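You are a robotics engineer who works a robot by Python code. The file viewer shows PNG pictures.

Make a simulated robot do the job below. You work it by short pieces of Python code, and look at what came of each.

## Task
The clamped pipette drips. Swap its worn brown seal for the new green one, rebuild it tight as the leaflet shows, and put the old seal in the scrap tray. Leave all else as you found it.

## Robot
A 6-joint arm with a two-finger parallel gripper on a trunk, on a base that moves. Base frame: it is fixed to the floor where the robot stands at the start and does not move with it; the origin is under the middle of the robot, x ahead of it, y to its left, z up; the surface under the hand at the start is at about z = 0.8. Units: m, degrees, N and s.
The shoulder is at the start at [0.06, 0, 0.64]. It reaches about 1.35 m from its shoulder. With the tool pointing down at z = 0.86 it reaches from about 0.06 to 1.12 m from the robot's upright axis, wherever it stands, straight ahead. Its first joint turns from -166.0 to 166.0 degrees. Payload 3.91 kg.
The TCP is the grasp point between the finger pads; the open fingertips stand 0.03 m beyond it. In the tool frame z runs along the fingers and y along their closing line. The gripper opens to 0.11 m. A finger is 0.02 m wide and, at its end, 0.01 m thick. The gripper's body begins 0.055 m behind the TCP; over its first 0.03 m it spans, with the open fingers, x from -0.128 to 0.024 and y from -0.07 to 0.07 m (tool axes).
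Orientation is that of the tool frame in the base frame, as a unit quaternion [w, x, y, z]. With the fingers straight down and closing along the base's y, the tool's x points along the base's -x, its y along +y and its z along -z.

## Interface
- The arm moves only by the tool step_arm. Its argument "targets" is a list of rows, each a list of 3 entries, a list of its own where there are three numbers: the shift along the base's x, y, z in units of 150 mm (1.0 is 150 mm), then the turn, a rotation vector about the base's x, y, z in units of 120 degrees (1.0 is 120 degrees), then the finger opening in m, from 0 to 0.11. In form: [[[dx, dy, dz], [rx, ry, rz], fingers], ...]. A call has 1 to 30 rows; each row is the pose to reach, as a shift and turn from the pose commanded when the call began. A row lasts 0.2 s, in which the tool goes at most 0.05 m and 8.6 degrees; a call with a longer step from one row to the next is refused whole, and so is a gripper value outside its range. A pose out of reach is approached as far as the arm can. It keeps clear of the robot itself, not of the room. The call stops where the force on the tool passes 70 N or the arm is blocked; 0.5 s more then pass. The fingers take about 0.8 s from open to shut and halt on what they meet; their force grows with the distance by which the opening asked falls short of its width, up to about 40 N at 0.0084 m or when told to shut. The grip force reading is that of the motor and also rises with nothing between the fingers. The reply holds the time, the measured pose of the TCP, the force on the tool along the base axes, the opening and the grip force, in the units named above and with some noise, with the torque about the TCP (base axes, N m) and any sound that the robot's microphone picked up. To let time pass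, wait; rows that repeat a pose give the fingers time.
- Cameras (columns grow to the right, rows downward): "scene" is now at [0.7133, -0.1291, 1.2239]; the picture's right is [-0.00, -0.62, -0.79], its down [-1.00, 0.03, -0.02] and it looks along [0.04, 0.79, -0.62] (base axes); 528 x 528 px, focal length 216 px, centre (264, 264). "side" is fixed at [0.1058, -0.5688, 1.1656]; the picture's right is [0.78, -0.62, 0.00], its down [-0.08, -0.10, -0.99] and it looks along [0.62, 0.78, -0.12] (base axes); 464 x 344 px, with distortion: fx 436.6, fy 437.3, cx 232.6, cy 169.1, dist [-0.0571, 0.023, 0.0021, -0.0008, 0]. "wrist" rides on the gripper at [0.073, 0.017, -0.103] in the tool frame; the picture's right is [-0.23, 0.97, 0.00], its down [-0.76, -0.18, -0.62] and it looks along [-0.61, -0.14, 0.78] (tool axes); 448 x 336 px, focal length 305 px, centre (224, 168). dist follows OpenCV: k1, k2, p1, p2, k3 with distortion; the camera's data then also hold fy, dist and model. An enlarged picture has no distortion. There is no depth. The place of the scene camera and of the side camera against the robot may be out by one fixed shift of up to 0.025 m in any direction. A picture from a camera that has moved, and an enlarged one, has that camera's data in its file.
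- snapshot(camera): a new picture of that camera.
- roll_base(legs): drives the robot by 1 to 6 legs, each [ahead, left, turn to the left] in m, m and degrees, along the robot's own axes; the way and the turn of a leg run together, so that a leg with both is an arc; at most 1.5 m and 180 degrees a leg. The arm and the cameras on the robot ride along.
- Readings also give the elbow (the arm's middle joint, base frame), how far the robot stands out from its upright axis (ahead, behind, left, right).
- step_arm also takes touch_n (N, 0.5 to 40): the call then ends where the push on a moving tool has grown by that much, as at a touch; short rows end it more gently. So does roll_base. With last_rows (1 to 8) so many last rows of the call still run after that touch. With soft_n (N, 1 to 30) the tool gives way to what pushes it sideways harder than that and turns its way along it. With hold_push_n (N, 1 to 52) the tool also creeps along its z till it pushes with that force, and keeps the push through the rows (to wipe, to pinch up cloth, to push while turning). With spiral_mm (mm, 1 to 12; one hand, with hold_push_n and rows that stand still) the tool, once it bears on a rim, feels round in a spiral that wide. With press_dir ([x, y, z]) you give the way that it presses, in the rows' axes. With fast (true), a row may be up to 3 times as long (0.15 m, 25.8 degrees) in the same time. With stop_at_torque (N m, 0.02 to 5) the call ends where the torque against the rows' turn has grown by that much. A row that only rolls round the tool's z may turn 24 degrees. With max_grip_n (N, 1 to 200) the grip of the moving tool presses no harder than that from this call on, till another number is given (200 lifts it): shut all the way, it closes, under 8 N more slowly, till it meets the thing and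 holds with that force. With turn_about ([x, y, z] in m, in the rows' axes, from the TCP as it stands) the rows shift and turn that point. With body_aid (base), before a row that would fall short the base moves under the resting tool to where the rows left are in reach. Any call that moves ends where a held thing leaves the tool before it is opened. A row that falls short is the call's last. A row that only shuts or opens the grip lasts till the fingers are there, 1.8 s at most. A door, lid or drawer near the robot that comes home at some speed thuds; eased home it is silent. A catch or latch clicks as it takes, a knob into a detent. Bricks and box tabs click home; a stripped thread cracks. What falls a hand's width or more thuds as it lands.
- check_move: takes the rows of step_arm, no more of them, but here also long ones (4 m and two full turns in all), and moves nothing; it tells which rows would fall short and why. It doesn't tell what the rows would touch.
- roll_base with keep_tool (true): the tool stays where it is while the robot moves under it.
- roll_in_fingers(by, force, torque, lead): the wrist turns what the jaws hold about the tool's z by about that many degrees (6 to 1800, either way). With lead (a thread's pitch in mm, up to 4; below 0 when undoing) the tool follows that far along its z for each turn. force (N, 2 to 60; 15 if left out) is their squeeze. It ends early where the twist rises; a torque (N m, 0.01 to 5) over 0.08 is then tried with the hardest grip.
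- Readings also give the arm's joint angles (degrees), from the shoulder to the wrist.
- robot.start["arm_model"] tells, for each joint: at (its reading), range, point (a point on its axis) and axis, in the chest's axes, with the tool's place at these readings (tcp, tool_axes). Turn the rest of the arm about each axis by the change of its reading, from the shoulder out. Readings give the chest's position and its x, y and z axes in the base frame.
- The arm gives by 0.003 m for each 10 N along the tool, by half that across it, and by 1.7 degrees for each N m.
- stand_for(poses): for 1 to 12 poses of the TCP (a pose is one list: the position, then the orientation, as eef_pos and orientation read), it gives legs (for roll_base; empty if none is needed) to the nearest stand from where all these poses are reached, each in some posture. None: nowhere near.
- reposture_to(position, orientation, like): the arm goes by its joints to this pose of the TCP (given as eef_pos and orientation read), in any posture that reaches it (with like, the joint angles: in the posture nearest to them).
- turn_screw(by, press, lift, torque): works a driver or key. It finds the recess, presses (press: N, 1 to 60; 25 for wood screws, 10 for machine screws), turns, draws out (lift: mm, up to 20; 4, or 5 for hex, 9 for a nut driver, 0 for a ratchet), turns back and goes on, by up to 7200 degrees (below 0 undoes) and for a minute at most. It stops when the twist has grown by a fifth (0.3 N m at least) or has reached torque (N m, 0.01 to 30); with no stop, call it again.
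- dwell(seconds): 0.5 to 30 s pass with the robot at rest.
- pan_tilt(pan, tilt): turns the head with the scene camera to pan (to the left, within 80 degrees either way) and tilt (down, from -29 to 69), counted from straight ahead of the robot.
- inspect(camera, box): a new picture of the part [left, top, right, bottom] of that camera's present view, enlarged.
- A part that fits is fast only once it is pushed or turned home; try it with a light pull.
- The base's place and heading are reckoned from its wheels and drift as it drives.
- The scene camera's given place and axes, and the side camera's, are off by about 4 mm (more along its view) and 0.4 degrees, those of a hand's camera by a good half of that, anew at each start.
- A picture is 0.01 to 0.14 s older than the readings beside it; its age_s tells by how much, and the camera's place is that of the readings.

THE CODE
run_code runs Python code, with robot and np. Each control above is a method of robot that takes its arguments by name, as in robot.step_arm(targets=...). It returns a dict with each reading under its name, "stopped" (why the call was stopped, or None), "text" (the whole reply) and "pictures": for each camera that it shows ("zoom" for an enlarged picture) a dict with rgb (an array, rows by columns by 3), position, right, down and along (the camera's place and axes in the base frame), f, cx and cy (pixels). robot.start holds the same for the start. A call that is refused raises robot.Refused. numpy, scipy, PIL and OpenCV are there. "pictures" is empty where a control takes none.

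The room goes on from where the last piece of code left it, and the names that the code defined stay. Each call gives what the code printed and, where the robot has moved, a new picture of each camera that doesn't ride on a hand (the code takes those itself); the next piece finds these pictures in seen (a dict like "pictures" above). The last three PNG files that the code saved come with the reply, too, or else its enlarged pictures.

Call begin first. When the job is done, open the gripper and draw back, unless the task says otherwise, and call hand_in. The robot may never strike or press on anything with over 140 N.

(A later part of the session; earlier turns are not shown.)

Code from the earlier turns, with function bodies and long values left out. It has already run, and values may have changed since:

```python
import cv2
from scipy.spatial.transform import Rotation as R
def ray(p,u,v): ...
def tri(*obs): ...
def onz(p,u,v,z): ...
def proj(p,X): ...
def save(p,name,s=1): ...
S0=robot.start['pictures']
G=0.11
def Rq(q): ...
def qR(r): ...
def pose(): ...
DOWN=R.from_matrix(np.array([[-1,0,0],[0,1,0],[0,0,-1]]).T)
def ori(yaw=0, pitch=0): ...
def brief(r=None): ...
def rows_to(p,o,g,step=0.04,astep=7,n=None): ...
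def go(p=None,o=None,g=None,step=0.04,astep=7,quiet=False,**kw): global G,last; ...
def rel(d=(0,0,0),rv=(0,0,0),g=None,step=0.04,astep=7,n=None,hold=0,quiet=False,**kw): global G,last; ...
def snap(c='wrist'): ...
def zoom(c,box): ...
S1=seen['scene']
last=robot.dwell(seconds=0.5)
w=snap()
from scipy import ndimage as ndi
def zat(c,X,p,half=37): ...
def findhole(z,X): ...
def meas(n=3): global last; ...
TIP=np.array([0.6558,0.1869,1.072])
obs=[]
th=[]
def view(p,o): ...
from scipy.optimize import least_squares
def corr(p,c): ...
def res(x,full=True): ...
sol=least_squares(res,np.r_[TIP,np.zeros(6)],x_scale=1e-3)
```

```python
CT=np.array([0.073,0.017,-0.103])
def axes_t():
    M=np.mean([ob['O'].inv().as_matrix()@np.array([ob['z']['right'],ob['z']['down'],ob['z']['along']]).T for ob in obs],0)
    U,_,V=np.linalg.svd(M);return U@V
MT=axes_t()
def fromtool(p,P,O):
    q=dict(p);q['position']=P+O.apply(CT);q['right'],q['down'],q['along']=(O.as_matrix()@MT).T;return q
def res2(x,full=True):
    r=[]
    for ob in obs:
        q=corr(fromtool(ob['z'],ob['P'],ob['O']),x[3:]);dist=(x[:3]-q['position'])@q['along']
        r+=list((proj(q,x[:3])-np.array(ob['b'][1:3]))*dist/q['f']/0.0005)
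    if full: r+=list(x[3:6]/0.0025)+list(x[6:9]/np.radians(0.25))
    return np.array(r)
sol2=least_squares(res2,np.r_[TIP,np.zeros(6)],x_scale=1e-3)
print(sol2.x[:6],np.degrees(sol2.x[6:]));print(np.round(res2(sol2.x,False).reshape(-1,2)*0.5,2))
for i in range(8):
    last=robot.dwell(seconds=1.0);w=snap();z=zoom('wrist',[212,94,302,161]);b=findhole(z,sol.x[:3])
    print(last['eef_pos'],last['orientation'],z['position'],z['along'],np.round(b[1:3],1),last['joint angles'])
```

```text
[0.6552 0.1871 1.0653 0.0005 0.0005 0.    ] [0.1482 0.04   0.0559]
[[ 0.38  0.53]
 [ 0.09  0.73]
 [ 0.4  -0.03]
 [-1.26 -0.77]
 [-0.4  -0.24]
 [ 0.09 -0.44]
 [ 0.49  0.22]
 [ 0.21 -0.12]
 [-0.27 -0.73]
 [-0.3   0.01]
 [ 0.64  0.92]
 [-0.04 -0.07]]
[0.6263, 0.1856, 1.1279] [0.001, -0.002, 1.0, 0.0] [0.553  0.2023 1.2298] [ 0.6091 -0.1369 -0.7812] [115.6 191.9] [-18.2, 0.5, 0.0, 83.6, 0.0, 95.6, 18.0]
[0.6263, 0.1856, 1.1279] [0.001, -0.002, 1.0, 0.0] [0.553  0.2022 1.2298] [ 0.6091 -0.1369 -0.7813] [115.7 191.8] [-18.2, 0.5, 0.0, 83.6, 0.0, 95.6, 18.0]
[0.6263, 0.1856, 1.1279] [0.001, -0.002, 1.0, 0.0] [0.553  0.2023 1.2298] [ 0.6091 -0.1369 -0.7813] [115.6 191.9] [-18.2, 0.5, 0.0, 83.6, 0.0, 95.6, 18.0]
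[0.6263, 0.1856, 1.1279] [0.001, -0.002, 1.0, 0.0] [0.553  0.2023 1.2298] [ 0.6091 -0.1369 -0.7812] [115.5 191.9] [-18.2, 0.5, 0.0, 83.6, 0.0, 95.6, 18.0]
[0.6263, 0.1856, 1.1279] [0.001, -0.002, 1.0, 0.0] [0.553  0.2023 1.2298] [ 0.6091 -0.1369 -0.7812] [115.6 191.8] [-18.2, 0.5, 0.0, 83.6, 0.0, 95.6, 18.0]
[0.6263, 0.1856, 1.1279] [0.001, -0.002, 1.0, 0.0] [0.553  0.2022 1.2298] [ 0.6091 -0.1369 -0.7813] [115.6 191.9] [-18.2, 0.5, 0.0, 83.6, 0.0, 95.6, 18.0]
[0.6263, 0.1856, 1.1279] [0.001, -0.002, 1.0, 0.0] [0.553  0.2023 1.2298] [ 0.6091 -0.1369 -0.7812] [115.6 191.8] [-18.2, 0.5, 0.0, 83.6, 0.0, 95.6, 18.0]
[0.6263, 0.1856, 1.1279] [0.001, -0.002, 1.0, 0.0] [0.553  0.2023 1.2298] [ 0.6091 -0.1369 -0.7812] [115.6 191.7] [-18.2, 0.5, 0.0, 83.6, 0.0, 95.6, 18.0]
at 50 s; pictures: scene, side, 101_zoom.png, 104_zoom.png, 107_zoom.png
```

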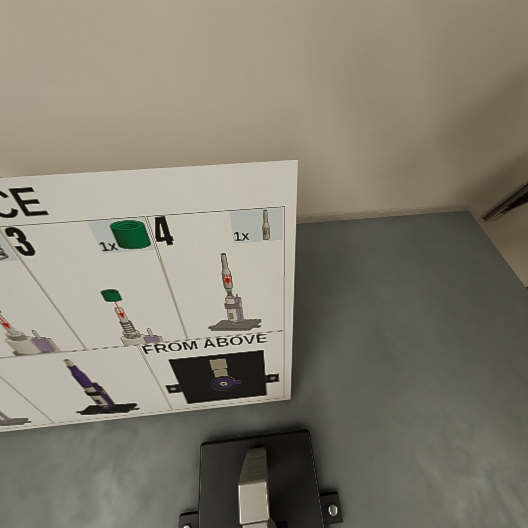

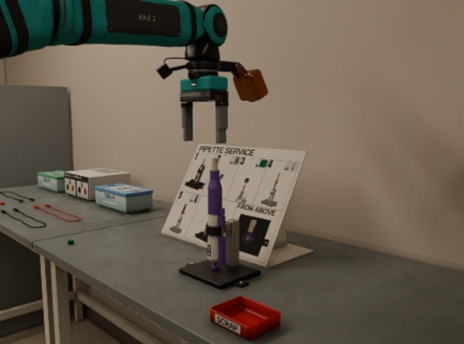

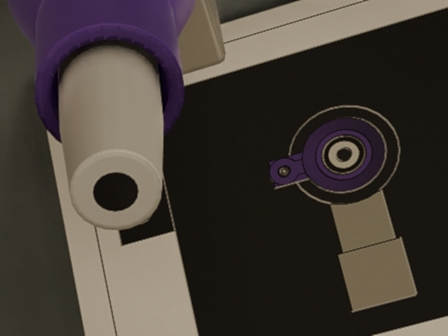

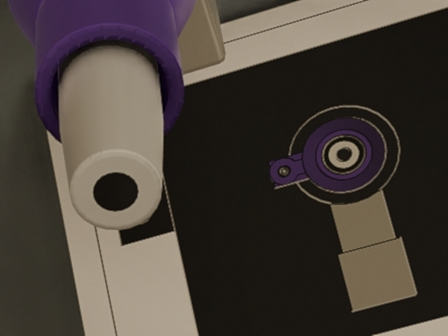

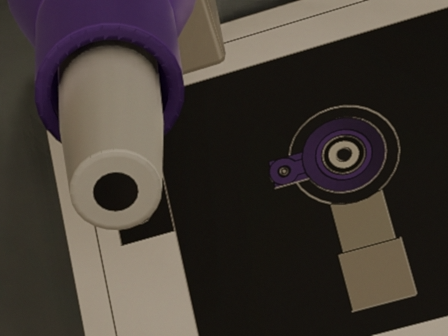

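```python
AX=np.array([0.6552,0.1872]);TIP=np.array([*AX,1.064]);WC=np.zeros(6);WC[3]=np.radians(0.1)
z1=zoom('side',[176,95,254,153]);z2=zoom('side',[176,150,254,208]);z3=zoom('side',[176,200,254,258]);z4=zoom('side',[176,240,254,298])
def grid(z,s=2,st=50):
    im=cv2.resize(z['rgb'],None,fx=s,fy=s,interpolation=cv2.INTER_CUBIC)
    H,W=z['rgb'].shape[:2]
    for u in range(0,W,st):
        cv2.line(im,(int(u*s),0),(int(u*s),8),(255,255,0),1);cv2.putText(im,str(u),(int(u*s)+2,18),0,0.4,(255,255,0),1)
    for v in range(0,H,st):
        cv2.line(im,(0,int(v*s)),(8,int(v*s)),(255,255,0),1);cv2.putText(im,str(v),(10,int(v*s)+4),0,0.4,(255,255,0),1)
    return im
save(np.hstack([grid(z1),grid(z2)]),'a.png');save(np.hstack([grid(z3),grid(z4)]),'b.png')
print(proj(z2,TIP),z2['f'],np.linalg.norm(TIP-z2['position']))
P,O=pose()
for sy in (-1,1):
  for sx in (-1,1): print(sx,sy,proj(z1,P+O.apply([sx*0.01,sy*0.055,0.03])))
```

```text
[227.7341  74.1429] 2595.2 0.9400526155487255
-1 -1 [281.4432 319.1302]
1 -1 [234.0035 322.1198]
-1 1 [101.9219 301.3833]
1 1 [ 56.3936 303.8745]
at 50 s; pictures: a.png, b.png
```

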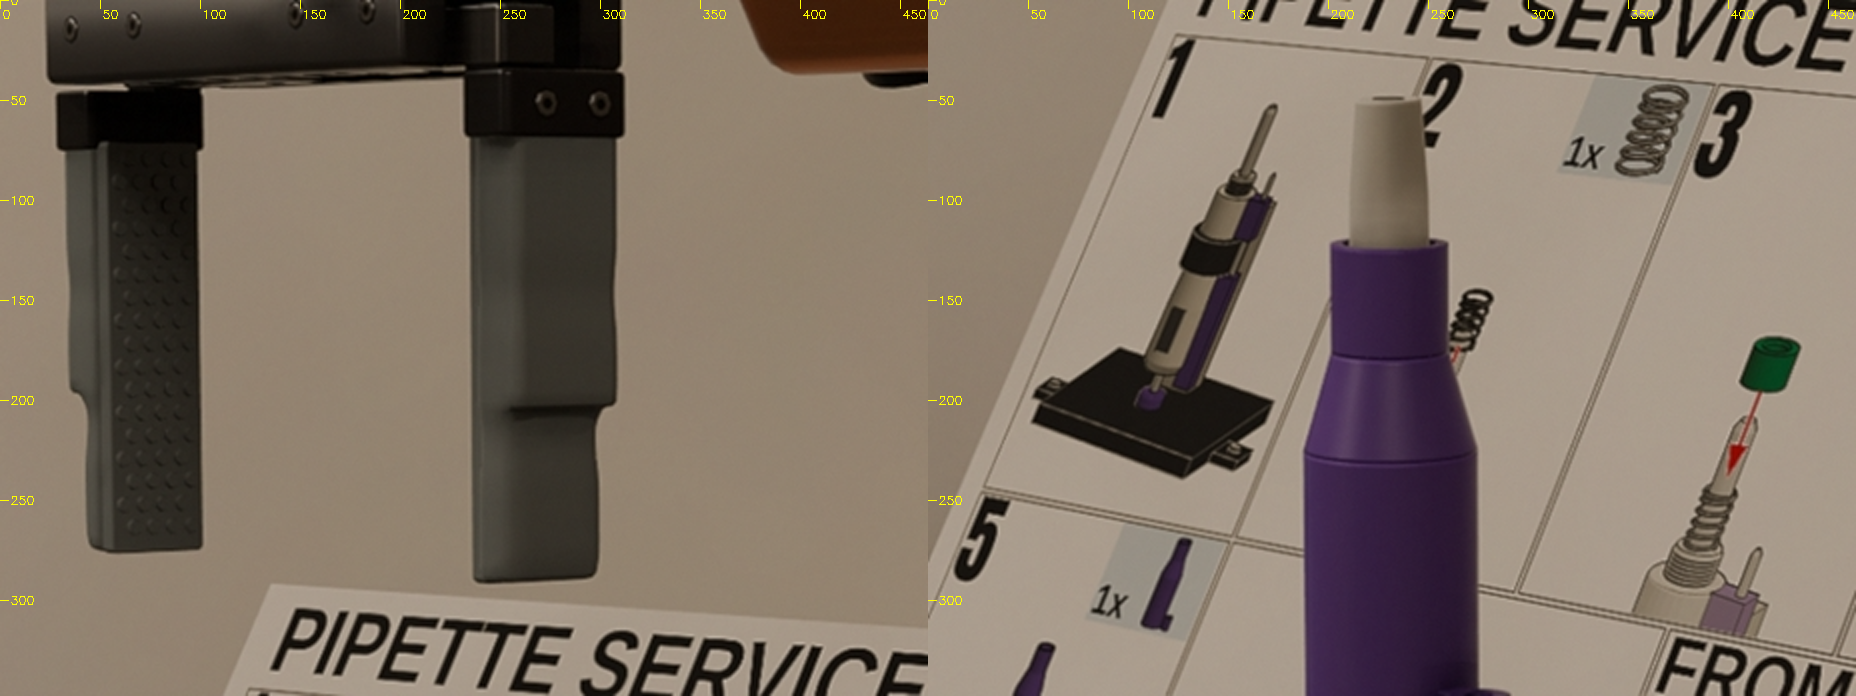

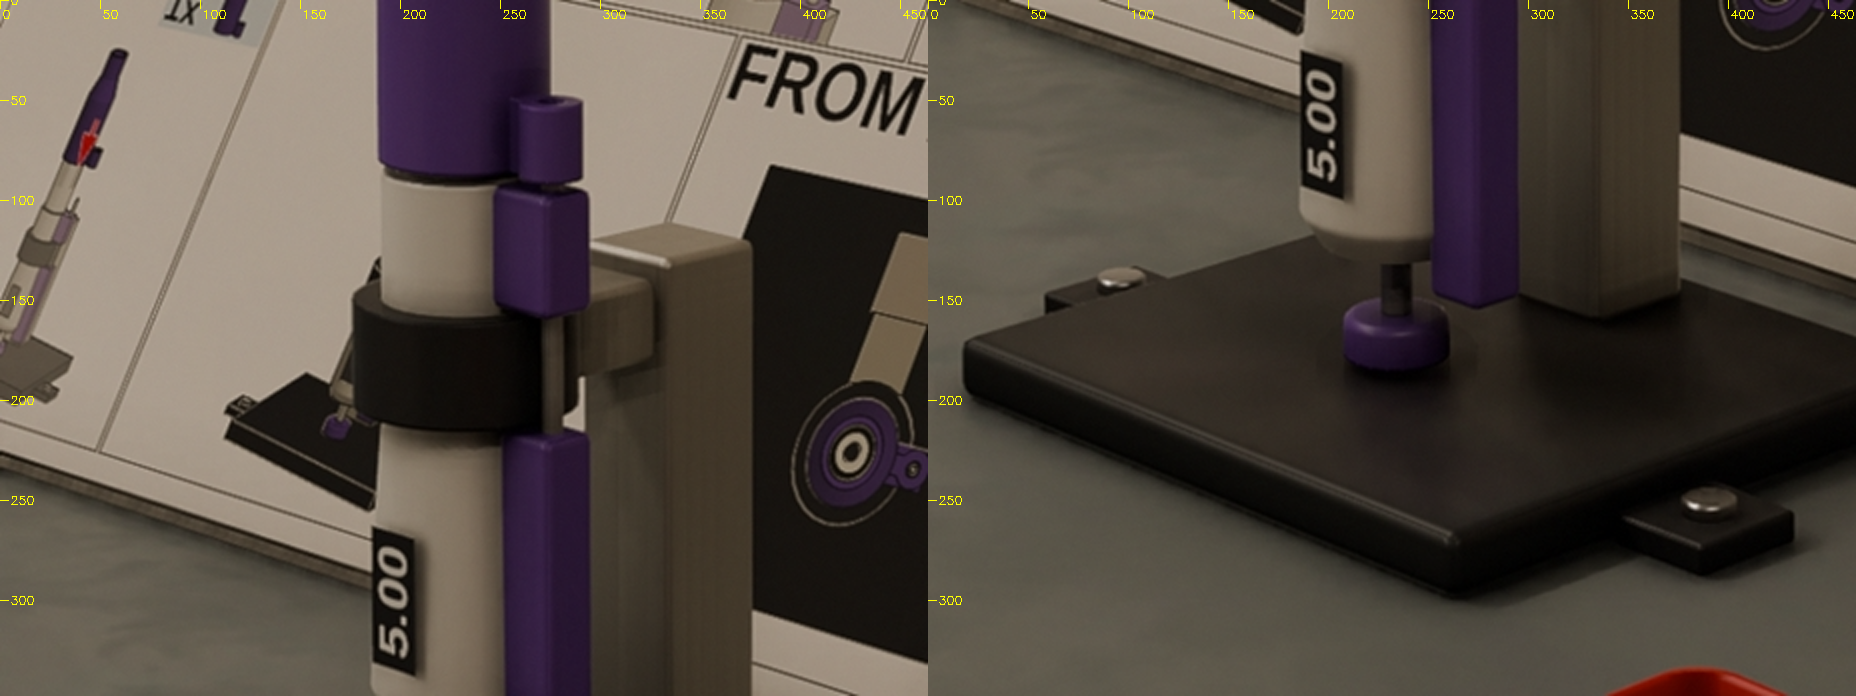

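```python
REF=dict(z2=z2,z3=z3,z4=z4,side=S0['side'])
CP,CO=pose();CP=CP.copy()
errs=[]
def mv(p=None,o=None,g=None,d=None,step=0.04,astep=7,hold=0,quiet=False,n=None,**kw):
    global last,G,CP,CO
    if g is not None: G=g
    if d is not None: p=CP+np.array(d,float)
    p=CP if p is None else np.array(p,float);o=CO if o is None else o
    dp=p-CP;rv=(o*CO.inv()).as_rotvec(degrees=True)
    if n is None: n=max(1,int(np.ceil(np.linalg.norm(dp)/step-1e-6)),int(np.ceil(np.linalg.norm(rv)/astep-1e-6)))
    assert n+hold<=30
    rows=[[list(map(float,dp*(i+1)/n/0.15)),list(map(float,rv*(i+1)/n/120)),float(G)] for i in range(n)]
    rows+=[rows[-1]]*hold
    last=robot.step_arm(targets=rows,**kw)
    P,O=pose()
    if last['stopped'] or any(k in kw for k in('soft_n','hold_push_n')):
        CP,CO=P.copy(),O;errs.clear()
    else:
        CP,CO=p.copy(),o;errs.append(np.r_[P-CP,(O*CO.inv()).as_rotvec(degrees=True)])
    if not quiet: brief();extra()
    return last
def extra():
    std=('clock','eef_pos','orientation','contact_force','wrist_torque','gripper_width','gripper_force','joint angles','elbow','joints allow','robot x','stands out','chest','head pan')
    for l in last['text'].split('\n'):
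        if not l.startswith(std): print('   >>',l)
def resync(k=8):
    global CP,CO
    e=np.mean(errs[-k:],0);print('offset',e,'sd',np.std(errs[-k:],0))
    CP=CP+e[:3];CO=R.from_rotvec(e[3:],degrees=True)*CO;errs.clear()
mv([*AX,1.13],ori(0),g=0.07,quiet=True)
mv([*AX,1.13],ori(95),quiet=True)
for z in (1.12,1.135,1.11,1.13,1.115,1.125,1.11): mv([*AX,z],quiet=True)
print(np.array(errs))
resync()
mv([*AX,1.10],ori(95))
print(last['text'])
save(snap(),'w.png',2)
```

```text
[[-0.0001  0.0002 -0.0016  0.      0.     -0.3438]
 [-0.0009  0.     -0.0006 -0.1619 -0.0071 -0.0561]
 [-0.0016 -0.0009 -0.0003 -0.1548 -0.169  -0.0561]
 [-0.0004  0.0009 -0.0012 -0.1619 -0.0071 -0.0561]
 [-0.0015  0.0002 -0.0006 -0.1619 -0.0071 -0.0561]
 [-0.001   0.0005 -0.0018 -0.1619 -0.0071 -0.0561]
 [ 0.      0.0006 -0.0011 -0.1619 -0.0071 -0.0561]
 [-0.0003  0.     -0.0008 -0.1619 -0.0071 -0.0561]
 [-0.0005 -0.0003 -0.0002 -0.1619 -0.0071 -0.0561]]
offset [-0.0008  0.0001 -0.0008 -0.161  -0.0273 -0.0561] sd [0.0005 0.0005 0.0005 0.0023 0.0535 0.    ]
t 60.2 p [0.6541 0.1861 1.0997] ypr [94.9 -0.2 -0.1] F [-0.3, -0.5, 0.4] T [0.0, 0.01, -0.03] w 0.0699 gf 0.1 stop None
clock: 60.2
eef_pos: [0.6541, 0.1861, 1.0997]
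orientation: [-0.002, 0.737, -0.676, -0.001]
contact_force: [-0.3, -0.5, 0.4]
wrist_torque: [0.0, 0.01, -0.03]
gripper_width: 0.0699
gripper_force: 0.1
joint angles: [-17.4, 2.8, 0.0, 83.8, 0.2, 93.1, -77.5]
elbow: [0.1291, 0.0218, 1.2328]
joints allow a turn about the tool's z of: [250.0, -90.0]
robot x, y, heading: [0.0001, -0.0029, -0.0]
stands out: [0.713, 0.305, 0.351, 0.305]
chest position: [0.0625, -0.0003, 0.6391]
chest axes: [[1.0, 0.0, -0.0031], [0.0, 1.0, -0.0007], [0.0031, 0.0007, 1.0]]
head pan, tilt: [0.0, -28.6]
at 60 s; pictures: scene, side, w.png
```

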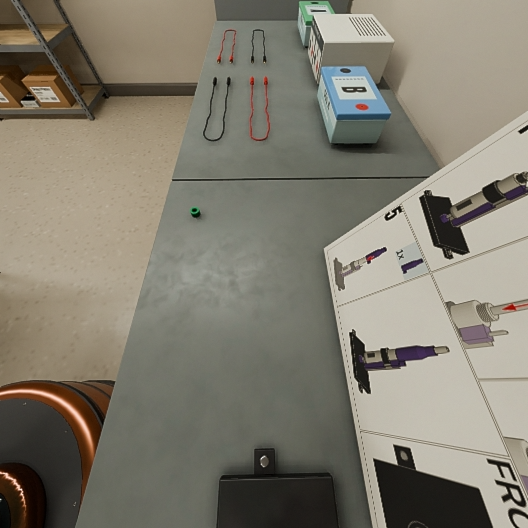

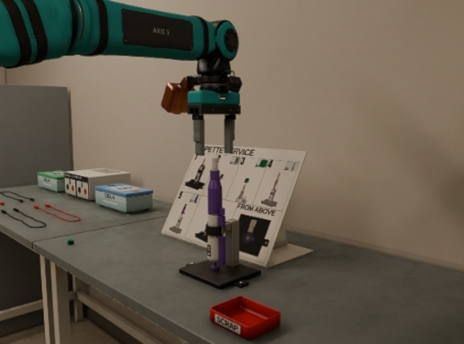

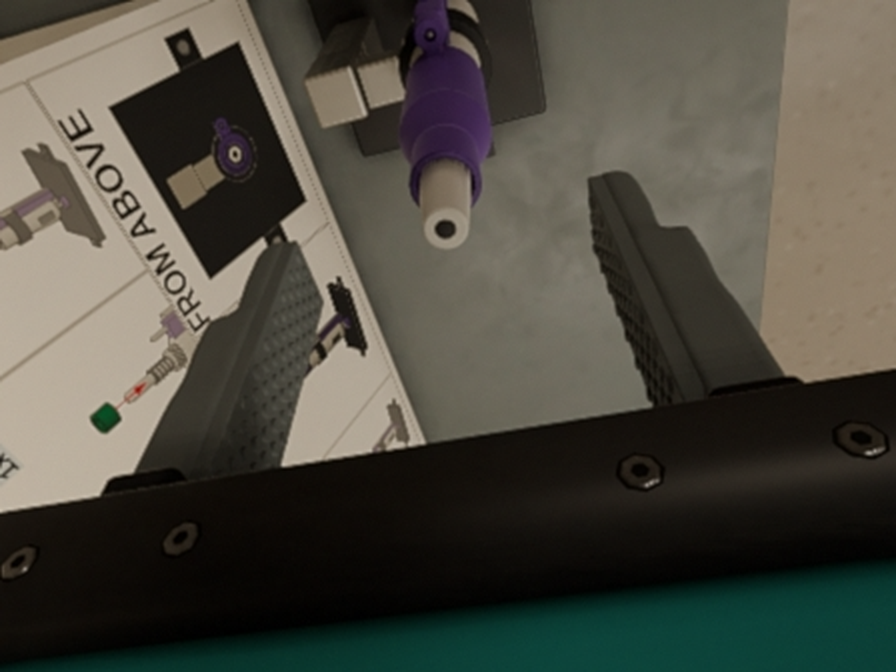

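```python
WC=sol2.x[3:].copy()
def wc(p,P=None,O=None):
    return corr(fromtool(p,CP if P is None else P,CO if O is None else O),WC)
def wz(X,half=37):
    p=wc(dict(f=305.,cx=224.,cy=168.,rgb=np.zeros((336,448,3))))
    return wc(zat('wrist',X,p,half))
TIP=np.array([*AX,1.064])
z=wz(TIP,45);b=findhole(z,TIP);print(b,onz(z,b[1],b[2],1.064)-TIP)
mv([*AX,1.06],quiet=True,step=0.02)
z=wz(TIP,60);b=findhole(z,TIP);print(b,onz(z,b[1],b[2],1.064)-TIP if b else None)
mv([*AX,1.016],step=0.01,touch_n=5)
save(snap(),'w.png',2)
save(zoom('side',[156,110,276,200]),'s.png',2)
```

```text
(np.float64(7.028722420289204), np.float64(222.8550827423168), np.float64(175.89621749408983), np.int64(2115)) [0.     0.0009 0.    ]
(np.float64(6.324856289665928), np.float64(231.2834577828834), np.float64(172.40005743825387), np.int64(1741)) [-0.0006  0.0006  0.    ]
t 63.5 p [0.6551 0.1866 1.0155] ypr [94.9 -0.2 -0.1] F [-0.1, 0.5, -0.6] T [-0.01, -0.03, 0.01] w 0.0699 gf 0.1 stop None
at 64 s; pictures: scene, side, w.png, s.png
```

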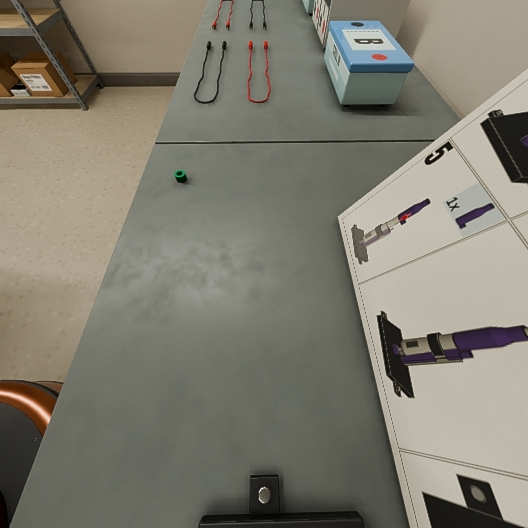

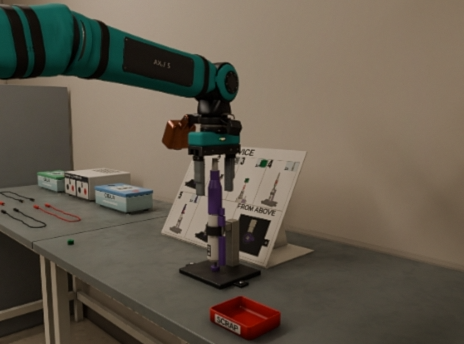

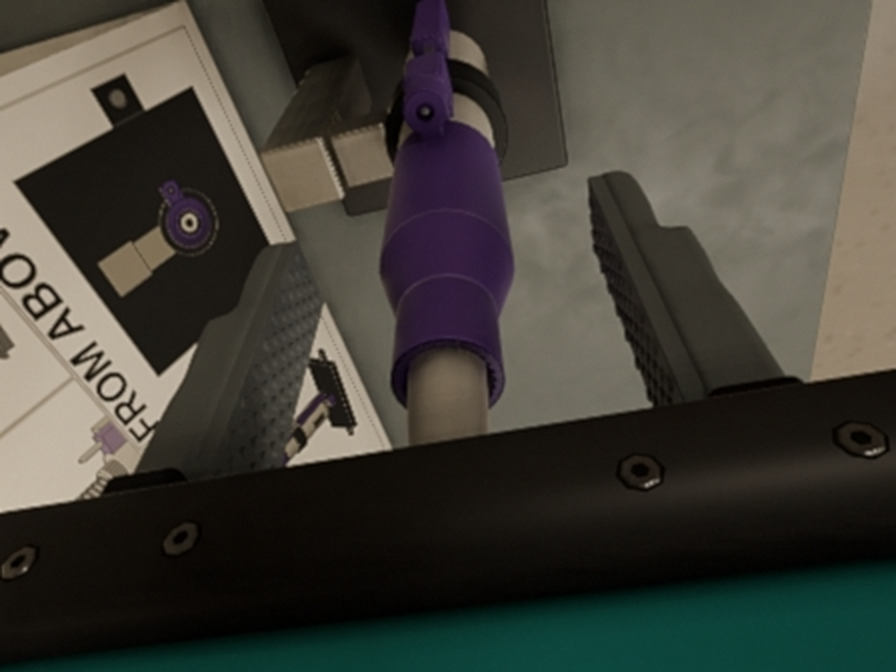

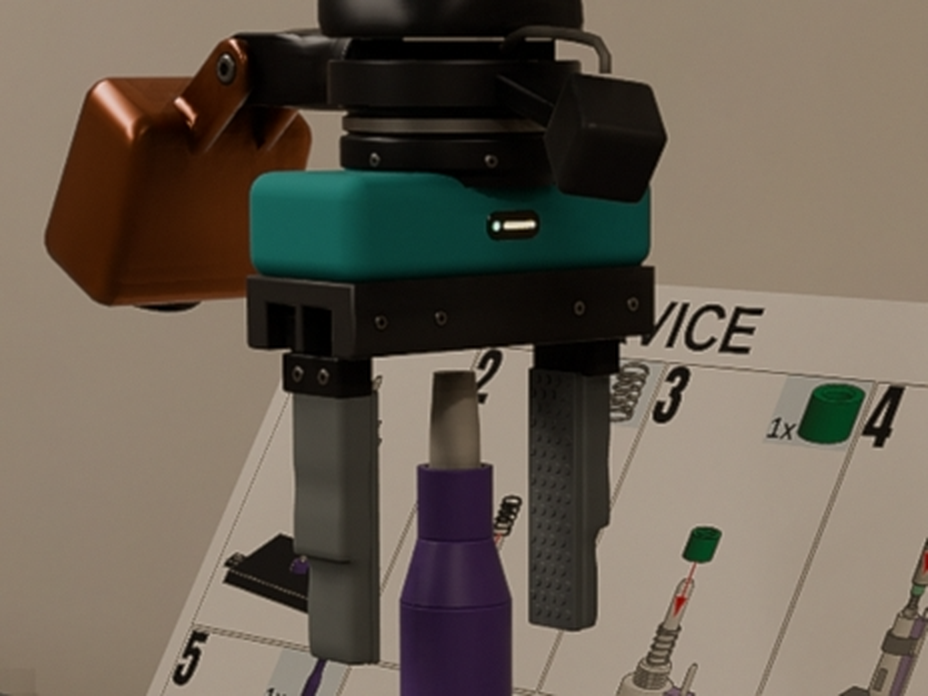

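```python
mv([AX[0],AX[1]+0.0004,1.013],g=0.045,hold=2)
REF['lug']=zoom('wrist',[176,20,256,80]);REF['w0']=snap()
def F(t=1.0):
    global last
    last=robot.dwell(seconds=t)
    import re
    m=re.search(r'mean force: (\[.*\])',last['text']);return np.array(eval(m.group(1)))
F0=F();print(F0)
mv(g=0.0,hold=3,max_grip_n=25)
print(F()-F0);brief()
z=zoom('wrist',[176,20,256,80])
save(np.hstack([grid(REF['lug']),grid(z)]),'a.png')
save(snap(),'w.png',2)
```

```text
t 64.2 p [0.6558 0.1875 1.0118] ypr [94.9 -0.2 -0.1] F [-0.4, -0.7, 0.1] T [-0.01, -0.01, 0.0] w 0.0448 gf 0.1 stop None
   >> mean force: [0.09, -0.21, 0.05]
[ 0.16 -0.08  0.  ]
t 66.8 p [0.6557 0.1876 1.0114] ypr [94.9 -0.1  0.1] F [0.1, -2.0, 1.0] T [-0.01, -0.02, 0.02] w 0.0311 gf 23.3 stop None
   >> mean force: [-0.49, -1.26, 0.4]
[-0.84 -2.2   1.04]
t 67.8 p [0.6557 0.1876 1.0114] ypr [94.9 -0.1  0.1] F [0.1, -2.5, 1.3] T [0.0, -0.03, -0.03] w 0.0311 gf 23.9 stop None
at 68 s; pictures: scene, side, a.png, w.png
```

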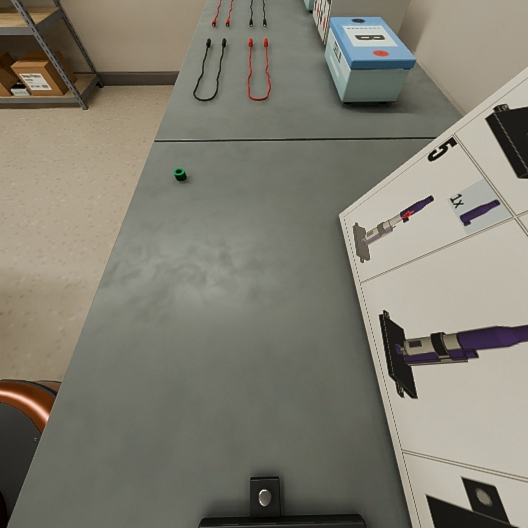

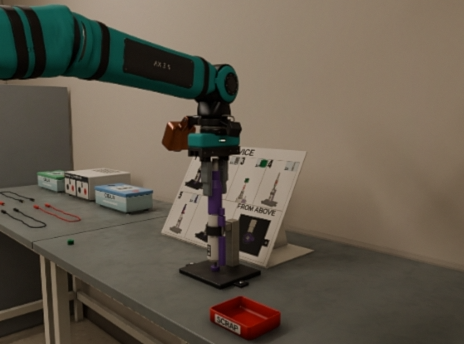

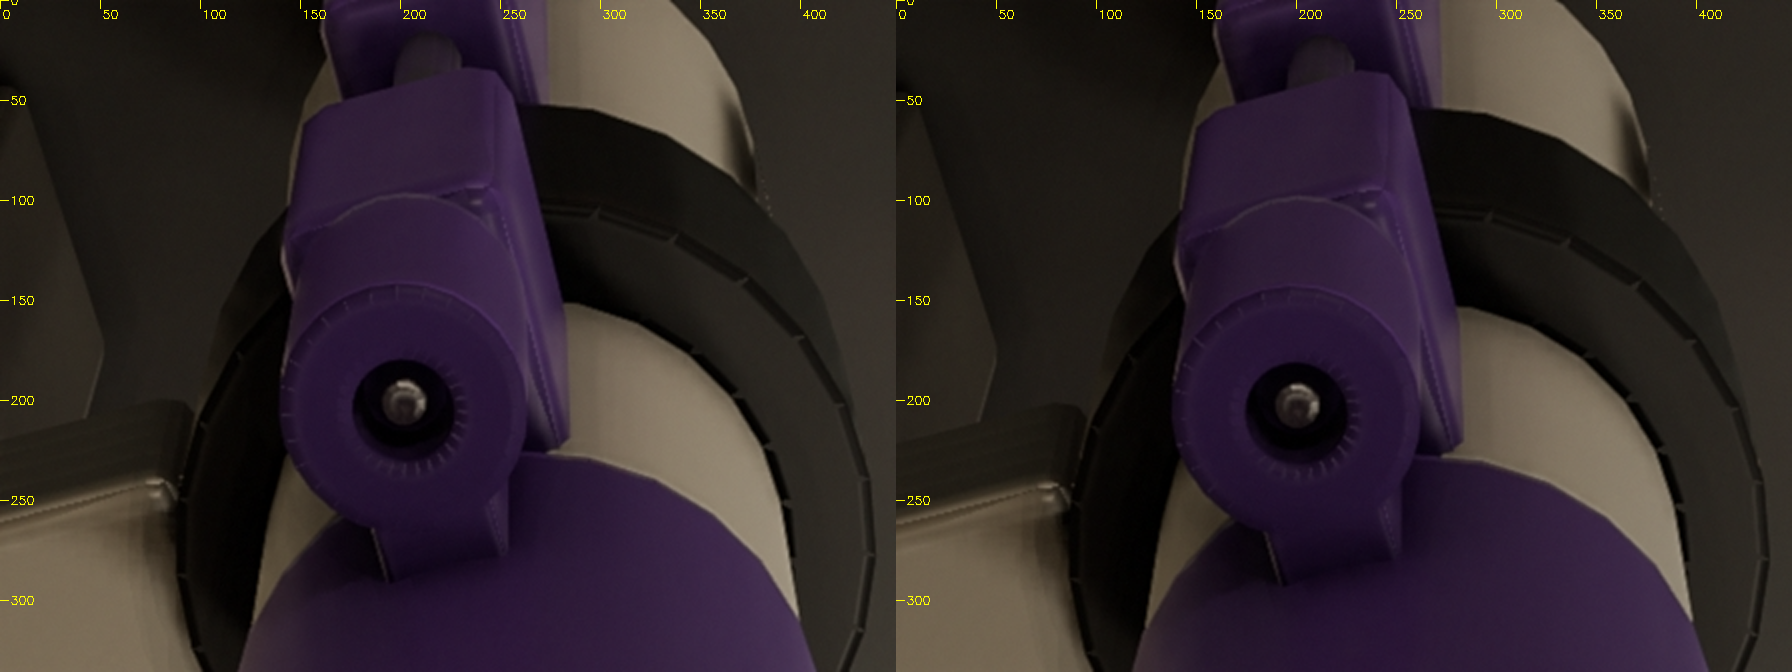

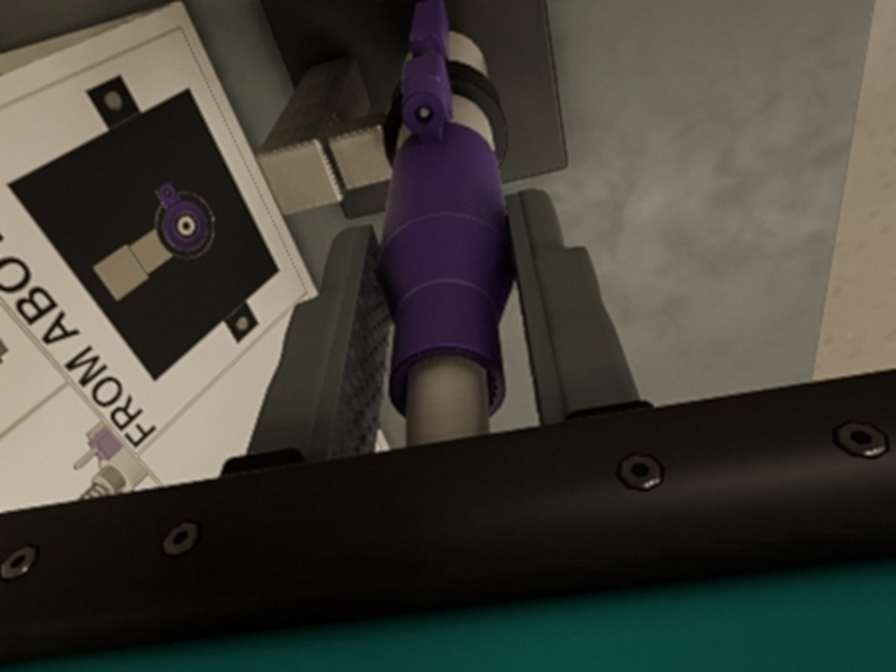

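```python
SLV=dict(P=CP.copy(),O=CO);REF['lug_g']=z
for i in range(8):
    mv(d=[0,0,0.0015],hold=2)
    if abs(last['contact_force'][2])>30 or last['stopped']: break
z=zoom('wrist',[176,20,256,80])
save(np.hstack([grid(z),grid(zoom('side',[176,180,256,240]))[:672]]),'a.png')
```

```text
t 68.7 p [0.6553 0.1879 1.0138] ypr [94.9  0.1  0.2] F [0.5, -0.6, -0.2] T [0.0, 0.01, -0.04] w 0.0311 gf 22.6 stop None
   >> mean force: [-0.3, -0.5, -0.87]
   >> heard: pop
t 69.4 p [0.6557 0.1874 1.016 ] ypr [94.9 -0.1  0.2] F [-0.5, 0.3, -0.3] T [0.01, -0.01, -0.01] w 0.0311 gf 23.6 stop None
   >> mean force: [0.05, 0.2, -0.67]
t 70.1 p [0.6547 0.1888 1.0169] ypr [94.8 -0.1  0.1] F [-0.2, -0.4, -1.6] T [-0.02, -0.01, -0.01] w 0.0311 gf 22.9 stop None
   >> mean force: [0.34, -0.04, 0.13]
t 70.8 p [0.6559 0.1873 1.0195] ypr [94.9 -0.1  0.2] F [-0.7, -0.7, -0.5] T [0.0, -0.02, -0.03] w 0.0311 gf 22.8 stop None
   >> mean force: [0.49, 0.31, -0.09]
t 71.5 p [0.656  0.187  1.0206] ypr [94.9 -0.1  0.2] F [0.4, 0.7, 0.1] T [0.0, -0.02, -0.05] w 0.0311 gf 23.2 stop None
   >> mean force: [-0.09, 0.06, -0.01]
t 72.2 p [0.6553 0.1876 1.0233] ypr [94.9 -0.1  0.2] F [-0.7, 0.5, 0.7] T [-0.03, 0.0, -0.03] w 0.0311 gf 23.3 stop None
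   >> mean force: [-0.09, -0.29, -0.03]
t 72.9 p [0.6552 0.1872 1.024 ] ypr [94.8 -0.1  0.1] F [-0.4, -0.2, -0.8] T [-0.02, 0.0, 0.0] w 0.0311 gf 23.5 stop None
   >> mean force: [-0.2, 0.24, 0.1]
t 73.6 p [0.6564 0.1871 1.0247] ypr [94.9 -0.1  0.1] F [-0.2, -0.2, -0.5] T [0.01, 0.01, -0.02] w 0.0311 gf 22.8 stop None
   >> mean force: [-0.49, -0.02, -0.52]
at 74 s; pictures: scene, side, a.png
```

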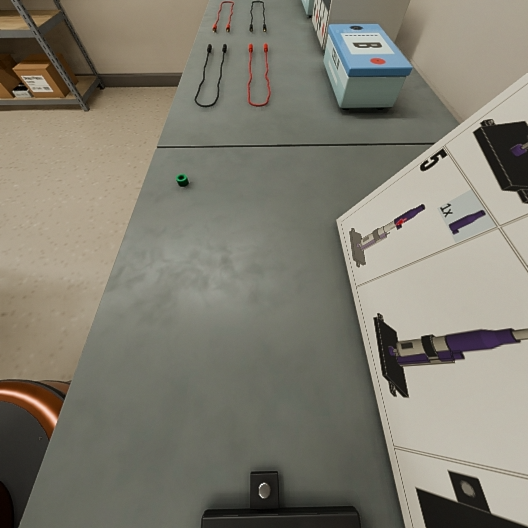

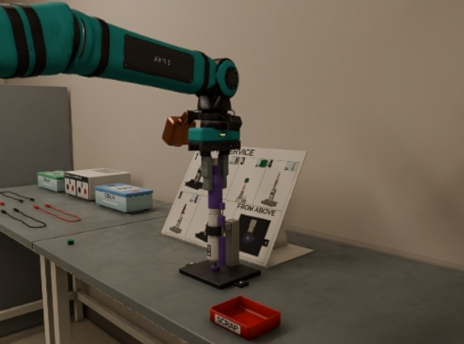

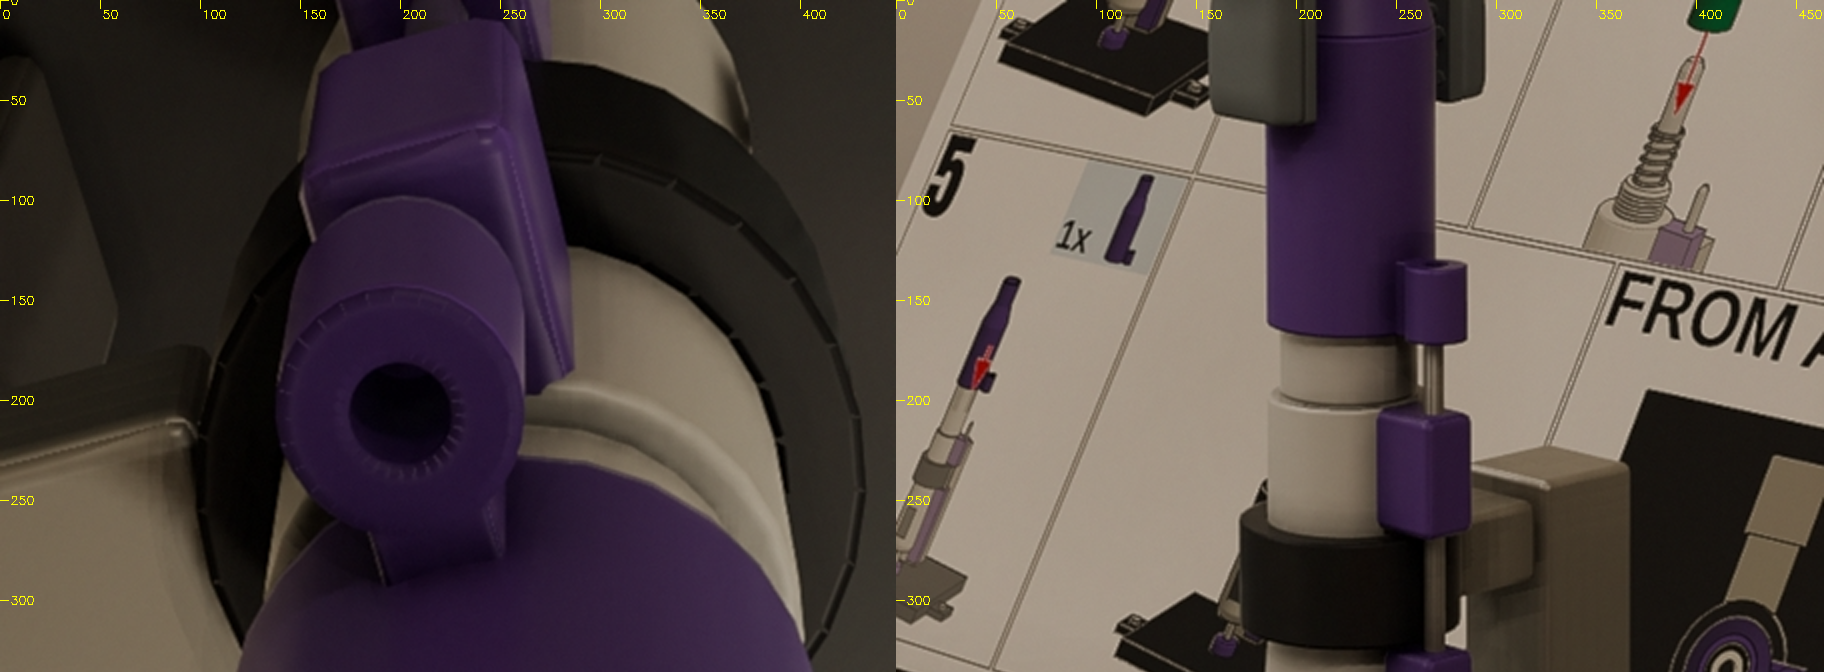

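```python
REF['up']={}
for dz in (0.018,0.04,0.07,0.10,0.127):
    mv(SLV['P']+[0,0,dz],step=0.006,hold=2,quiet=True);print(dz,last['contact_force'],last['stopped'])
    REF['up'][dz]=(zoom('wrist',[176,10,256,70]),zoom('side',[176,180-dz*440,256,240-dz*440]))
mv(SLV['P']+[0,0,0.16],step=0.01)
save(np.hstack([grid(zoom('side',[176,100,256,160])),grid(zoom('side',[176,150,256,210]))]),'a.png')
REF['shaft']=zoom('side',[176,180,256,240])
mv([0.63,0.47,1.173],step=0.03)
mv([0.63,0.47,0.90],step=0.03)
save(snap(),'w.png',2)
```

```text
0.018 [-0.5, -1.0, 0.0] None
0.04 [0.4, 0.1, -0.3] None
0.07 [0.2, -0.6, -0.6] None
0.1 [0.9, 0.2, -0.3] None
0.127 [-0.5, -0.2, -0.6] None
t 81.6 p [0.6543 0.1864 1.1726] ypr [94.9 -0.1  0.2] F [-0.1, -1.5, -0.5] T [0.02, -0.01, 0.0] w 0.0311 gf 23.4 stop None
t 84.1 p [0.6297 0.4708 1.1722] ypr [94.8 -0.1  0.1] F [0.3, 0.2, 0.2] T [0.0, -0.02, 0.0] w 0.0311 gf 23.3 stop None
t 86.6 p [0.6309 0.4691 0.8985] ypr [94.8 -0.1  0.1] F [0.4, 0.1, -0.7] T [0.02, 0.0, 0.0] w 0.0311 gf 23.6 stop None
at 87 s; pictures: scene, side, a.png, w.png
```

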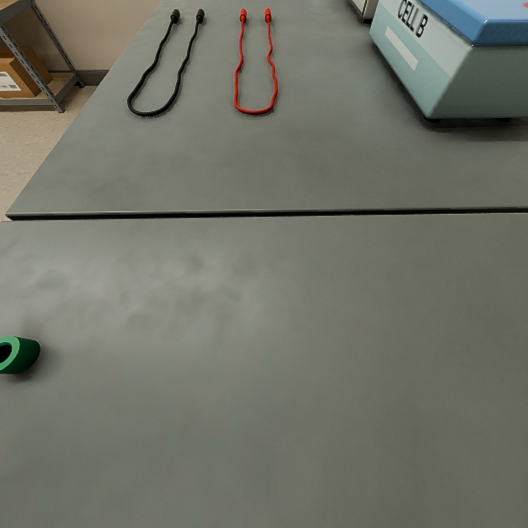

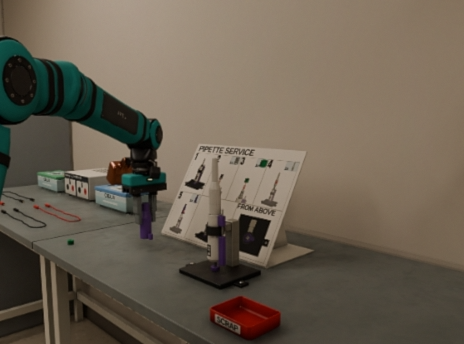

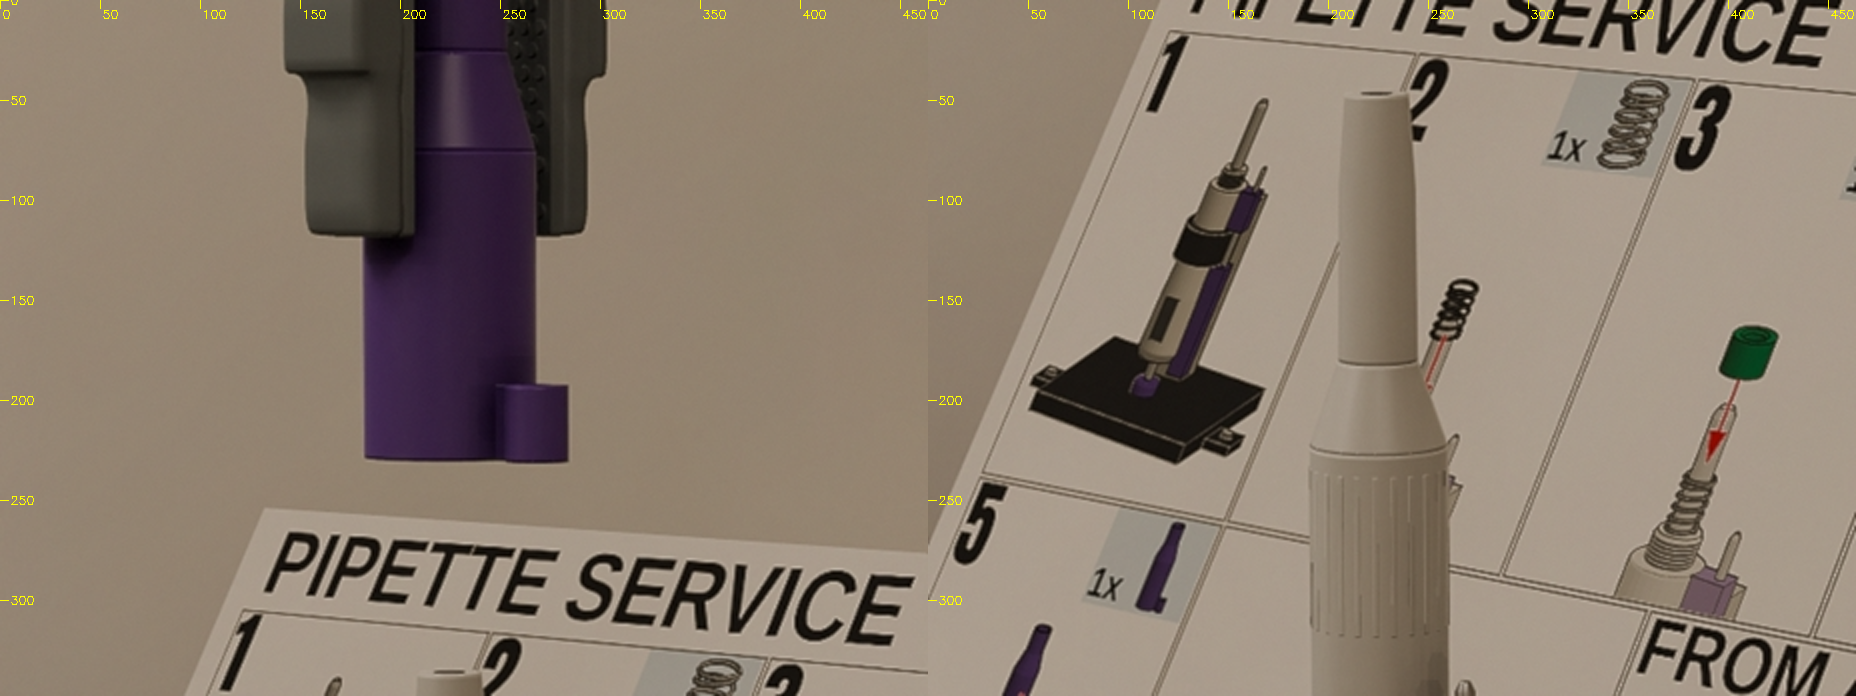

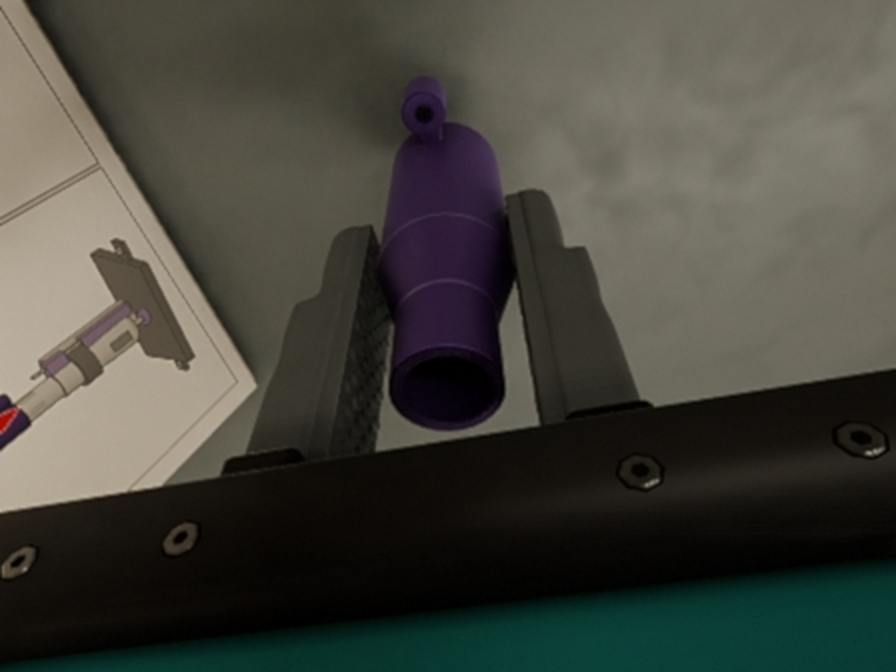

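```python
import re
def mf():
    m=re.search(r'mean force: (\[.*\])',last['text']);return np.array(eval(m.group(1))) if m else np.array(last['contact_force'])
def creep(dz,nmax,thr=1.5,show=True,lat=6):
    for i in range(nmax):
        mv(d=[0,0,dz],hold=3,quiet=True);f=mf()
        if show: print(round(CP[2],4),f,last['eef_pos'],last['gripper_width'],[l for l in last['text'].split('\n') if 'heard' in l],last['stopped'] or '')
        if abs(f[2])>thr or np.hypot(f[0],f[1])>lat or last['stopped']: break
    return f
mv([0.63,0.47,0.882],step=0.004,touch_n=3)
creep(-0.001,16)
```

```text
t 88.2 p [0.6298 0.4719 0.8809] ypr [94.9 -0.2  0.1] F [0.6, 0.4, -0.1] T [0.03, 0.02, 0.03] w 0.0311 gf 23.4 stop None
0.881 [-0.04  0.4  -0.4 ] [0.6293, 0.4696, 0.8795] 0.0311 [] 
0.88 [-0.08  0.24 -0.14] [0.6309, 0.468, 0.8791] 0.0311 [] 
0.879 [-0.23 -0.03 -0.61] [0.6298, 0.4696, 0.8783] 0.0311 [] 
0.878 [-0.08  0.06 -0.22] [0.6304, 0.4704, 0.8779] 0.0311 [] 
0.877 [-0.02  0.07 -0.25] [0.6299, 0.4699, 0.8762] 0.0311 [] 
0.876 [-0.28  0.17 -0.29] [0.6308, 0.4698, 0.8752] 0.0311 [] 
0.875 [-0.04 -0.32 -0.06] [0.6305, 0.4711, 0.8736] 0.0311 [] 
0.874 [ 0.03  0.09 -0.37] [0.6295, 0.4698, 0.8736] 0.0311 [] 
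0.873 [ 0.22 -0.03 -0.29] [0.6303, 0.4691, 0.8723] 0.0311 [] 
0.872 [ 0.06  0.06 -0.19] [0.6297, 0.47, 0.8711] 0.0311 [] 
0.871 [ 0.17 -0.02 -0.13] [0.6294, 0.4692, 0.8707] 0.0311 [] 
0.87 [0.   0.43 1.42] [0.6293, 0.4691, 0.8707] 0.0311 [] 
0.869 [-0.33 -1.33  4.13] [0.6293, 0.4694, 0.8707] 0.0311 []
at 100 s; pictures: scene, side
```

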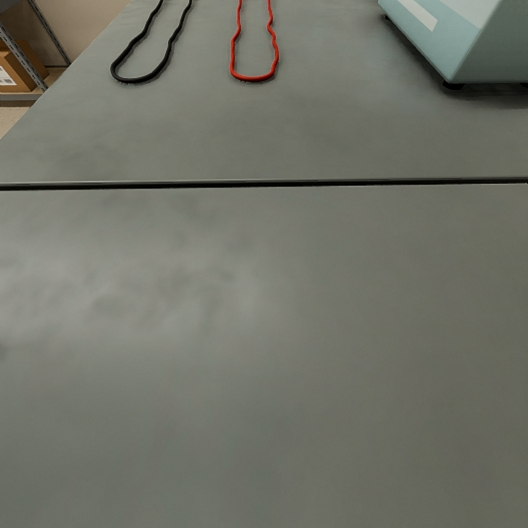

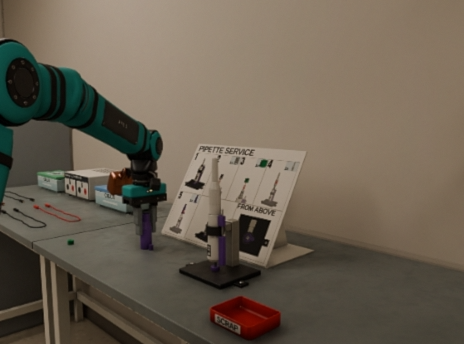

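```python
mv([0.63,0.47,0.8702],hold=3)
SLV_T=dict(P=CP.copy(),O=CO)
za=zoom('wrist',[176,20,256,80])
mv(g=0.036,hold=2);mv(g=0.06,hold=2)
zb=zoom('wrist',[176,20,256,80]);REF['slv_t']=zb
mv(d=[0,0,0.08],step=0.015)
save(np.hstack([grid(za),grid(zb)]),'a.png')
mv([0.63,0.47,1.14])
mv([*SLV['P'][:2],1.14])
mv([*SLV['P'][:2],1.06],g=0.05,step=0.02)
mv([*SLV['P'][:2],1.013],step=0.01,touch_n=5)
save(snap(),'w.png',2)
save(zoom('side',[156,130,276,240]),'s.png',2)
```

```text
t 100.8 p [0.6293 0.4693 0.8707] ypr [94.8 -0.1  0.1] F [0.6, -0.4, 2.1] T [0.05, -0.01, 0.05] w 0.0311 gf 23.1 stop None
   >> mean force: [0.04, -0.06, 2.21]
t 101.8 p [0.6301 0.4696 0.8712] ypr [94.8 -0.1  0.1] F [0.2, 0.3, -0.6] T [0.0, 0.04, 0.02] w 0.0362 gf 0.0 stop None
   >> mean force: [-0.11, 0.05, 0.74]
t 102.8 p [0.63   0.4699 0.871 ] ypr [94.8 -0.   0.2] F [-0.1, -0.3, 0.6] T [-0.01, -0.02, -0.04] w 0.0603 gf 0.0 stop None
   >> mean force: [0.12, -0.32, 0.01]
t 104.5 p [0.6309 0.468  0.9491] ypr [94.8 -0.   0.2] F [-0.4, -0.4, 0.4] T [0.02, 0.02, -0.02] w 0.0603 gf 0.1 stop None
t 106.1 p [0.6288 0.4689 1.1396] ypr [94.8 -0.   0.2] F [-0.4, 0.1, -0.4] T [0.02, -0.02, -0.04] w 0.0603 gf 0.1 stop None
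t 108.3 p [0.6552 0.1888 1.14  ] ypr [94.9 -0.3  0.1] F [1.5, 1.2, 0.5] T [0.04, -0.02, 0.0] w 0.0603 gf 0.0 stop None
t 109.6 p [0.655  0.1865 1.0602] ypr [94.8 -0.1  0.2] F [0.4, -0.4, -0.5] T [-0.04, -0.03, 0.01] w 0.0501 gf 0.1 stop None
t 112.0 p [0.6556 0.1856 1.0131] ypr [94.8 -0.1  0.2] F [0.3, 0.2, 0.1] T [-0.01, -0.01, 0.01] w 0.0501 gf 0.0 stop None
at 112 s; pictures: scene, side, a.png, w.png, s.png
```

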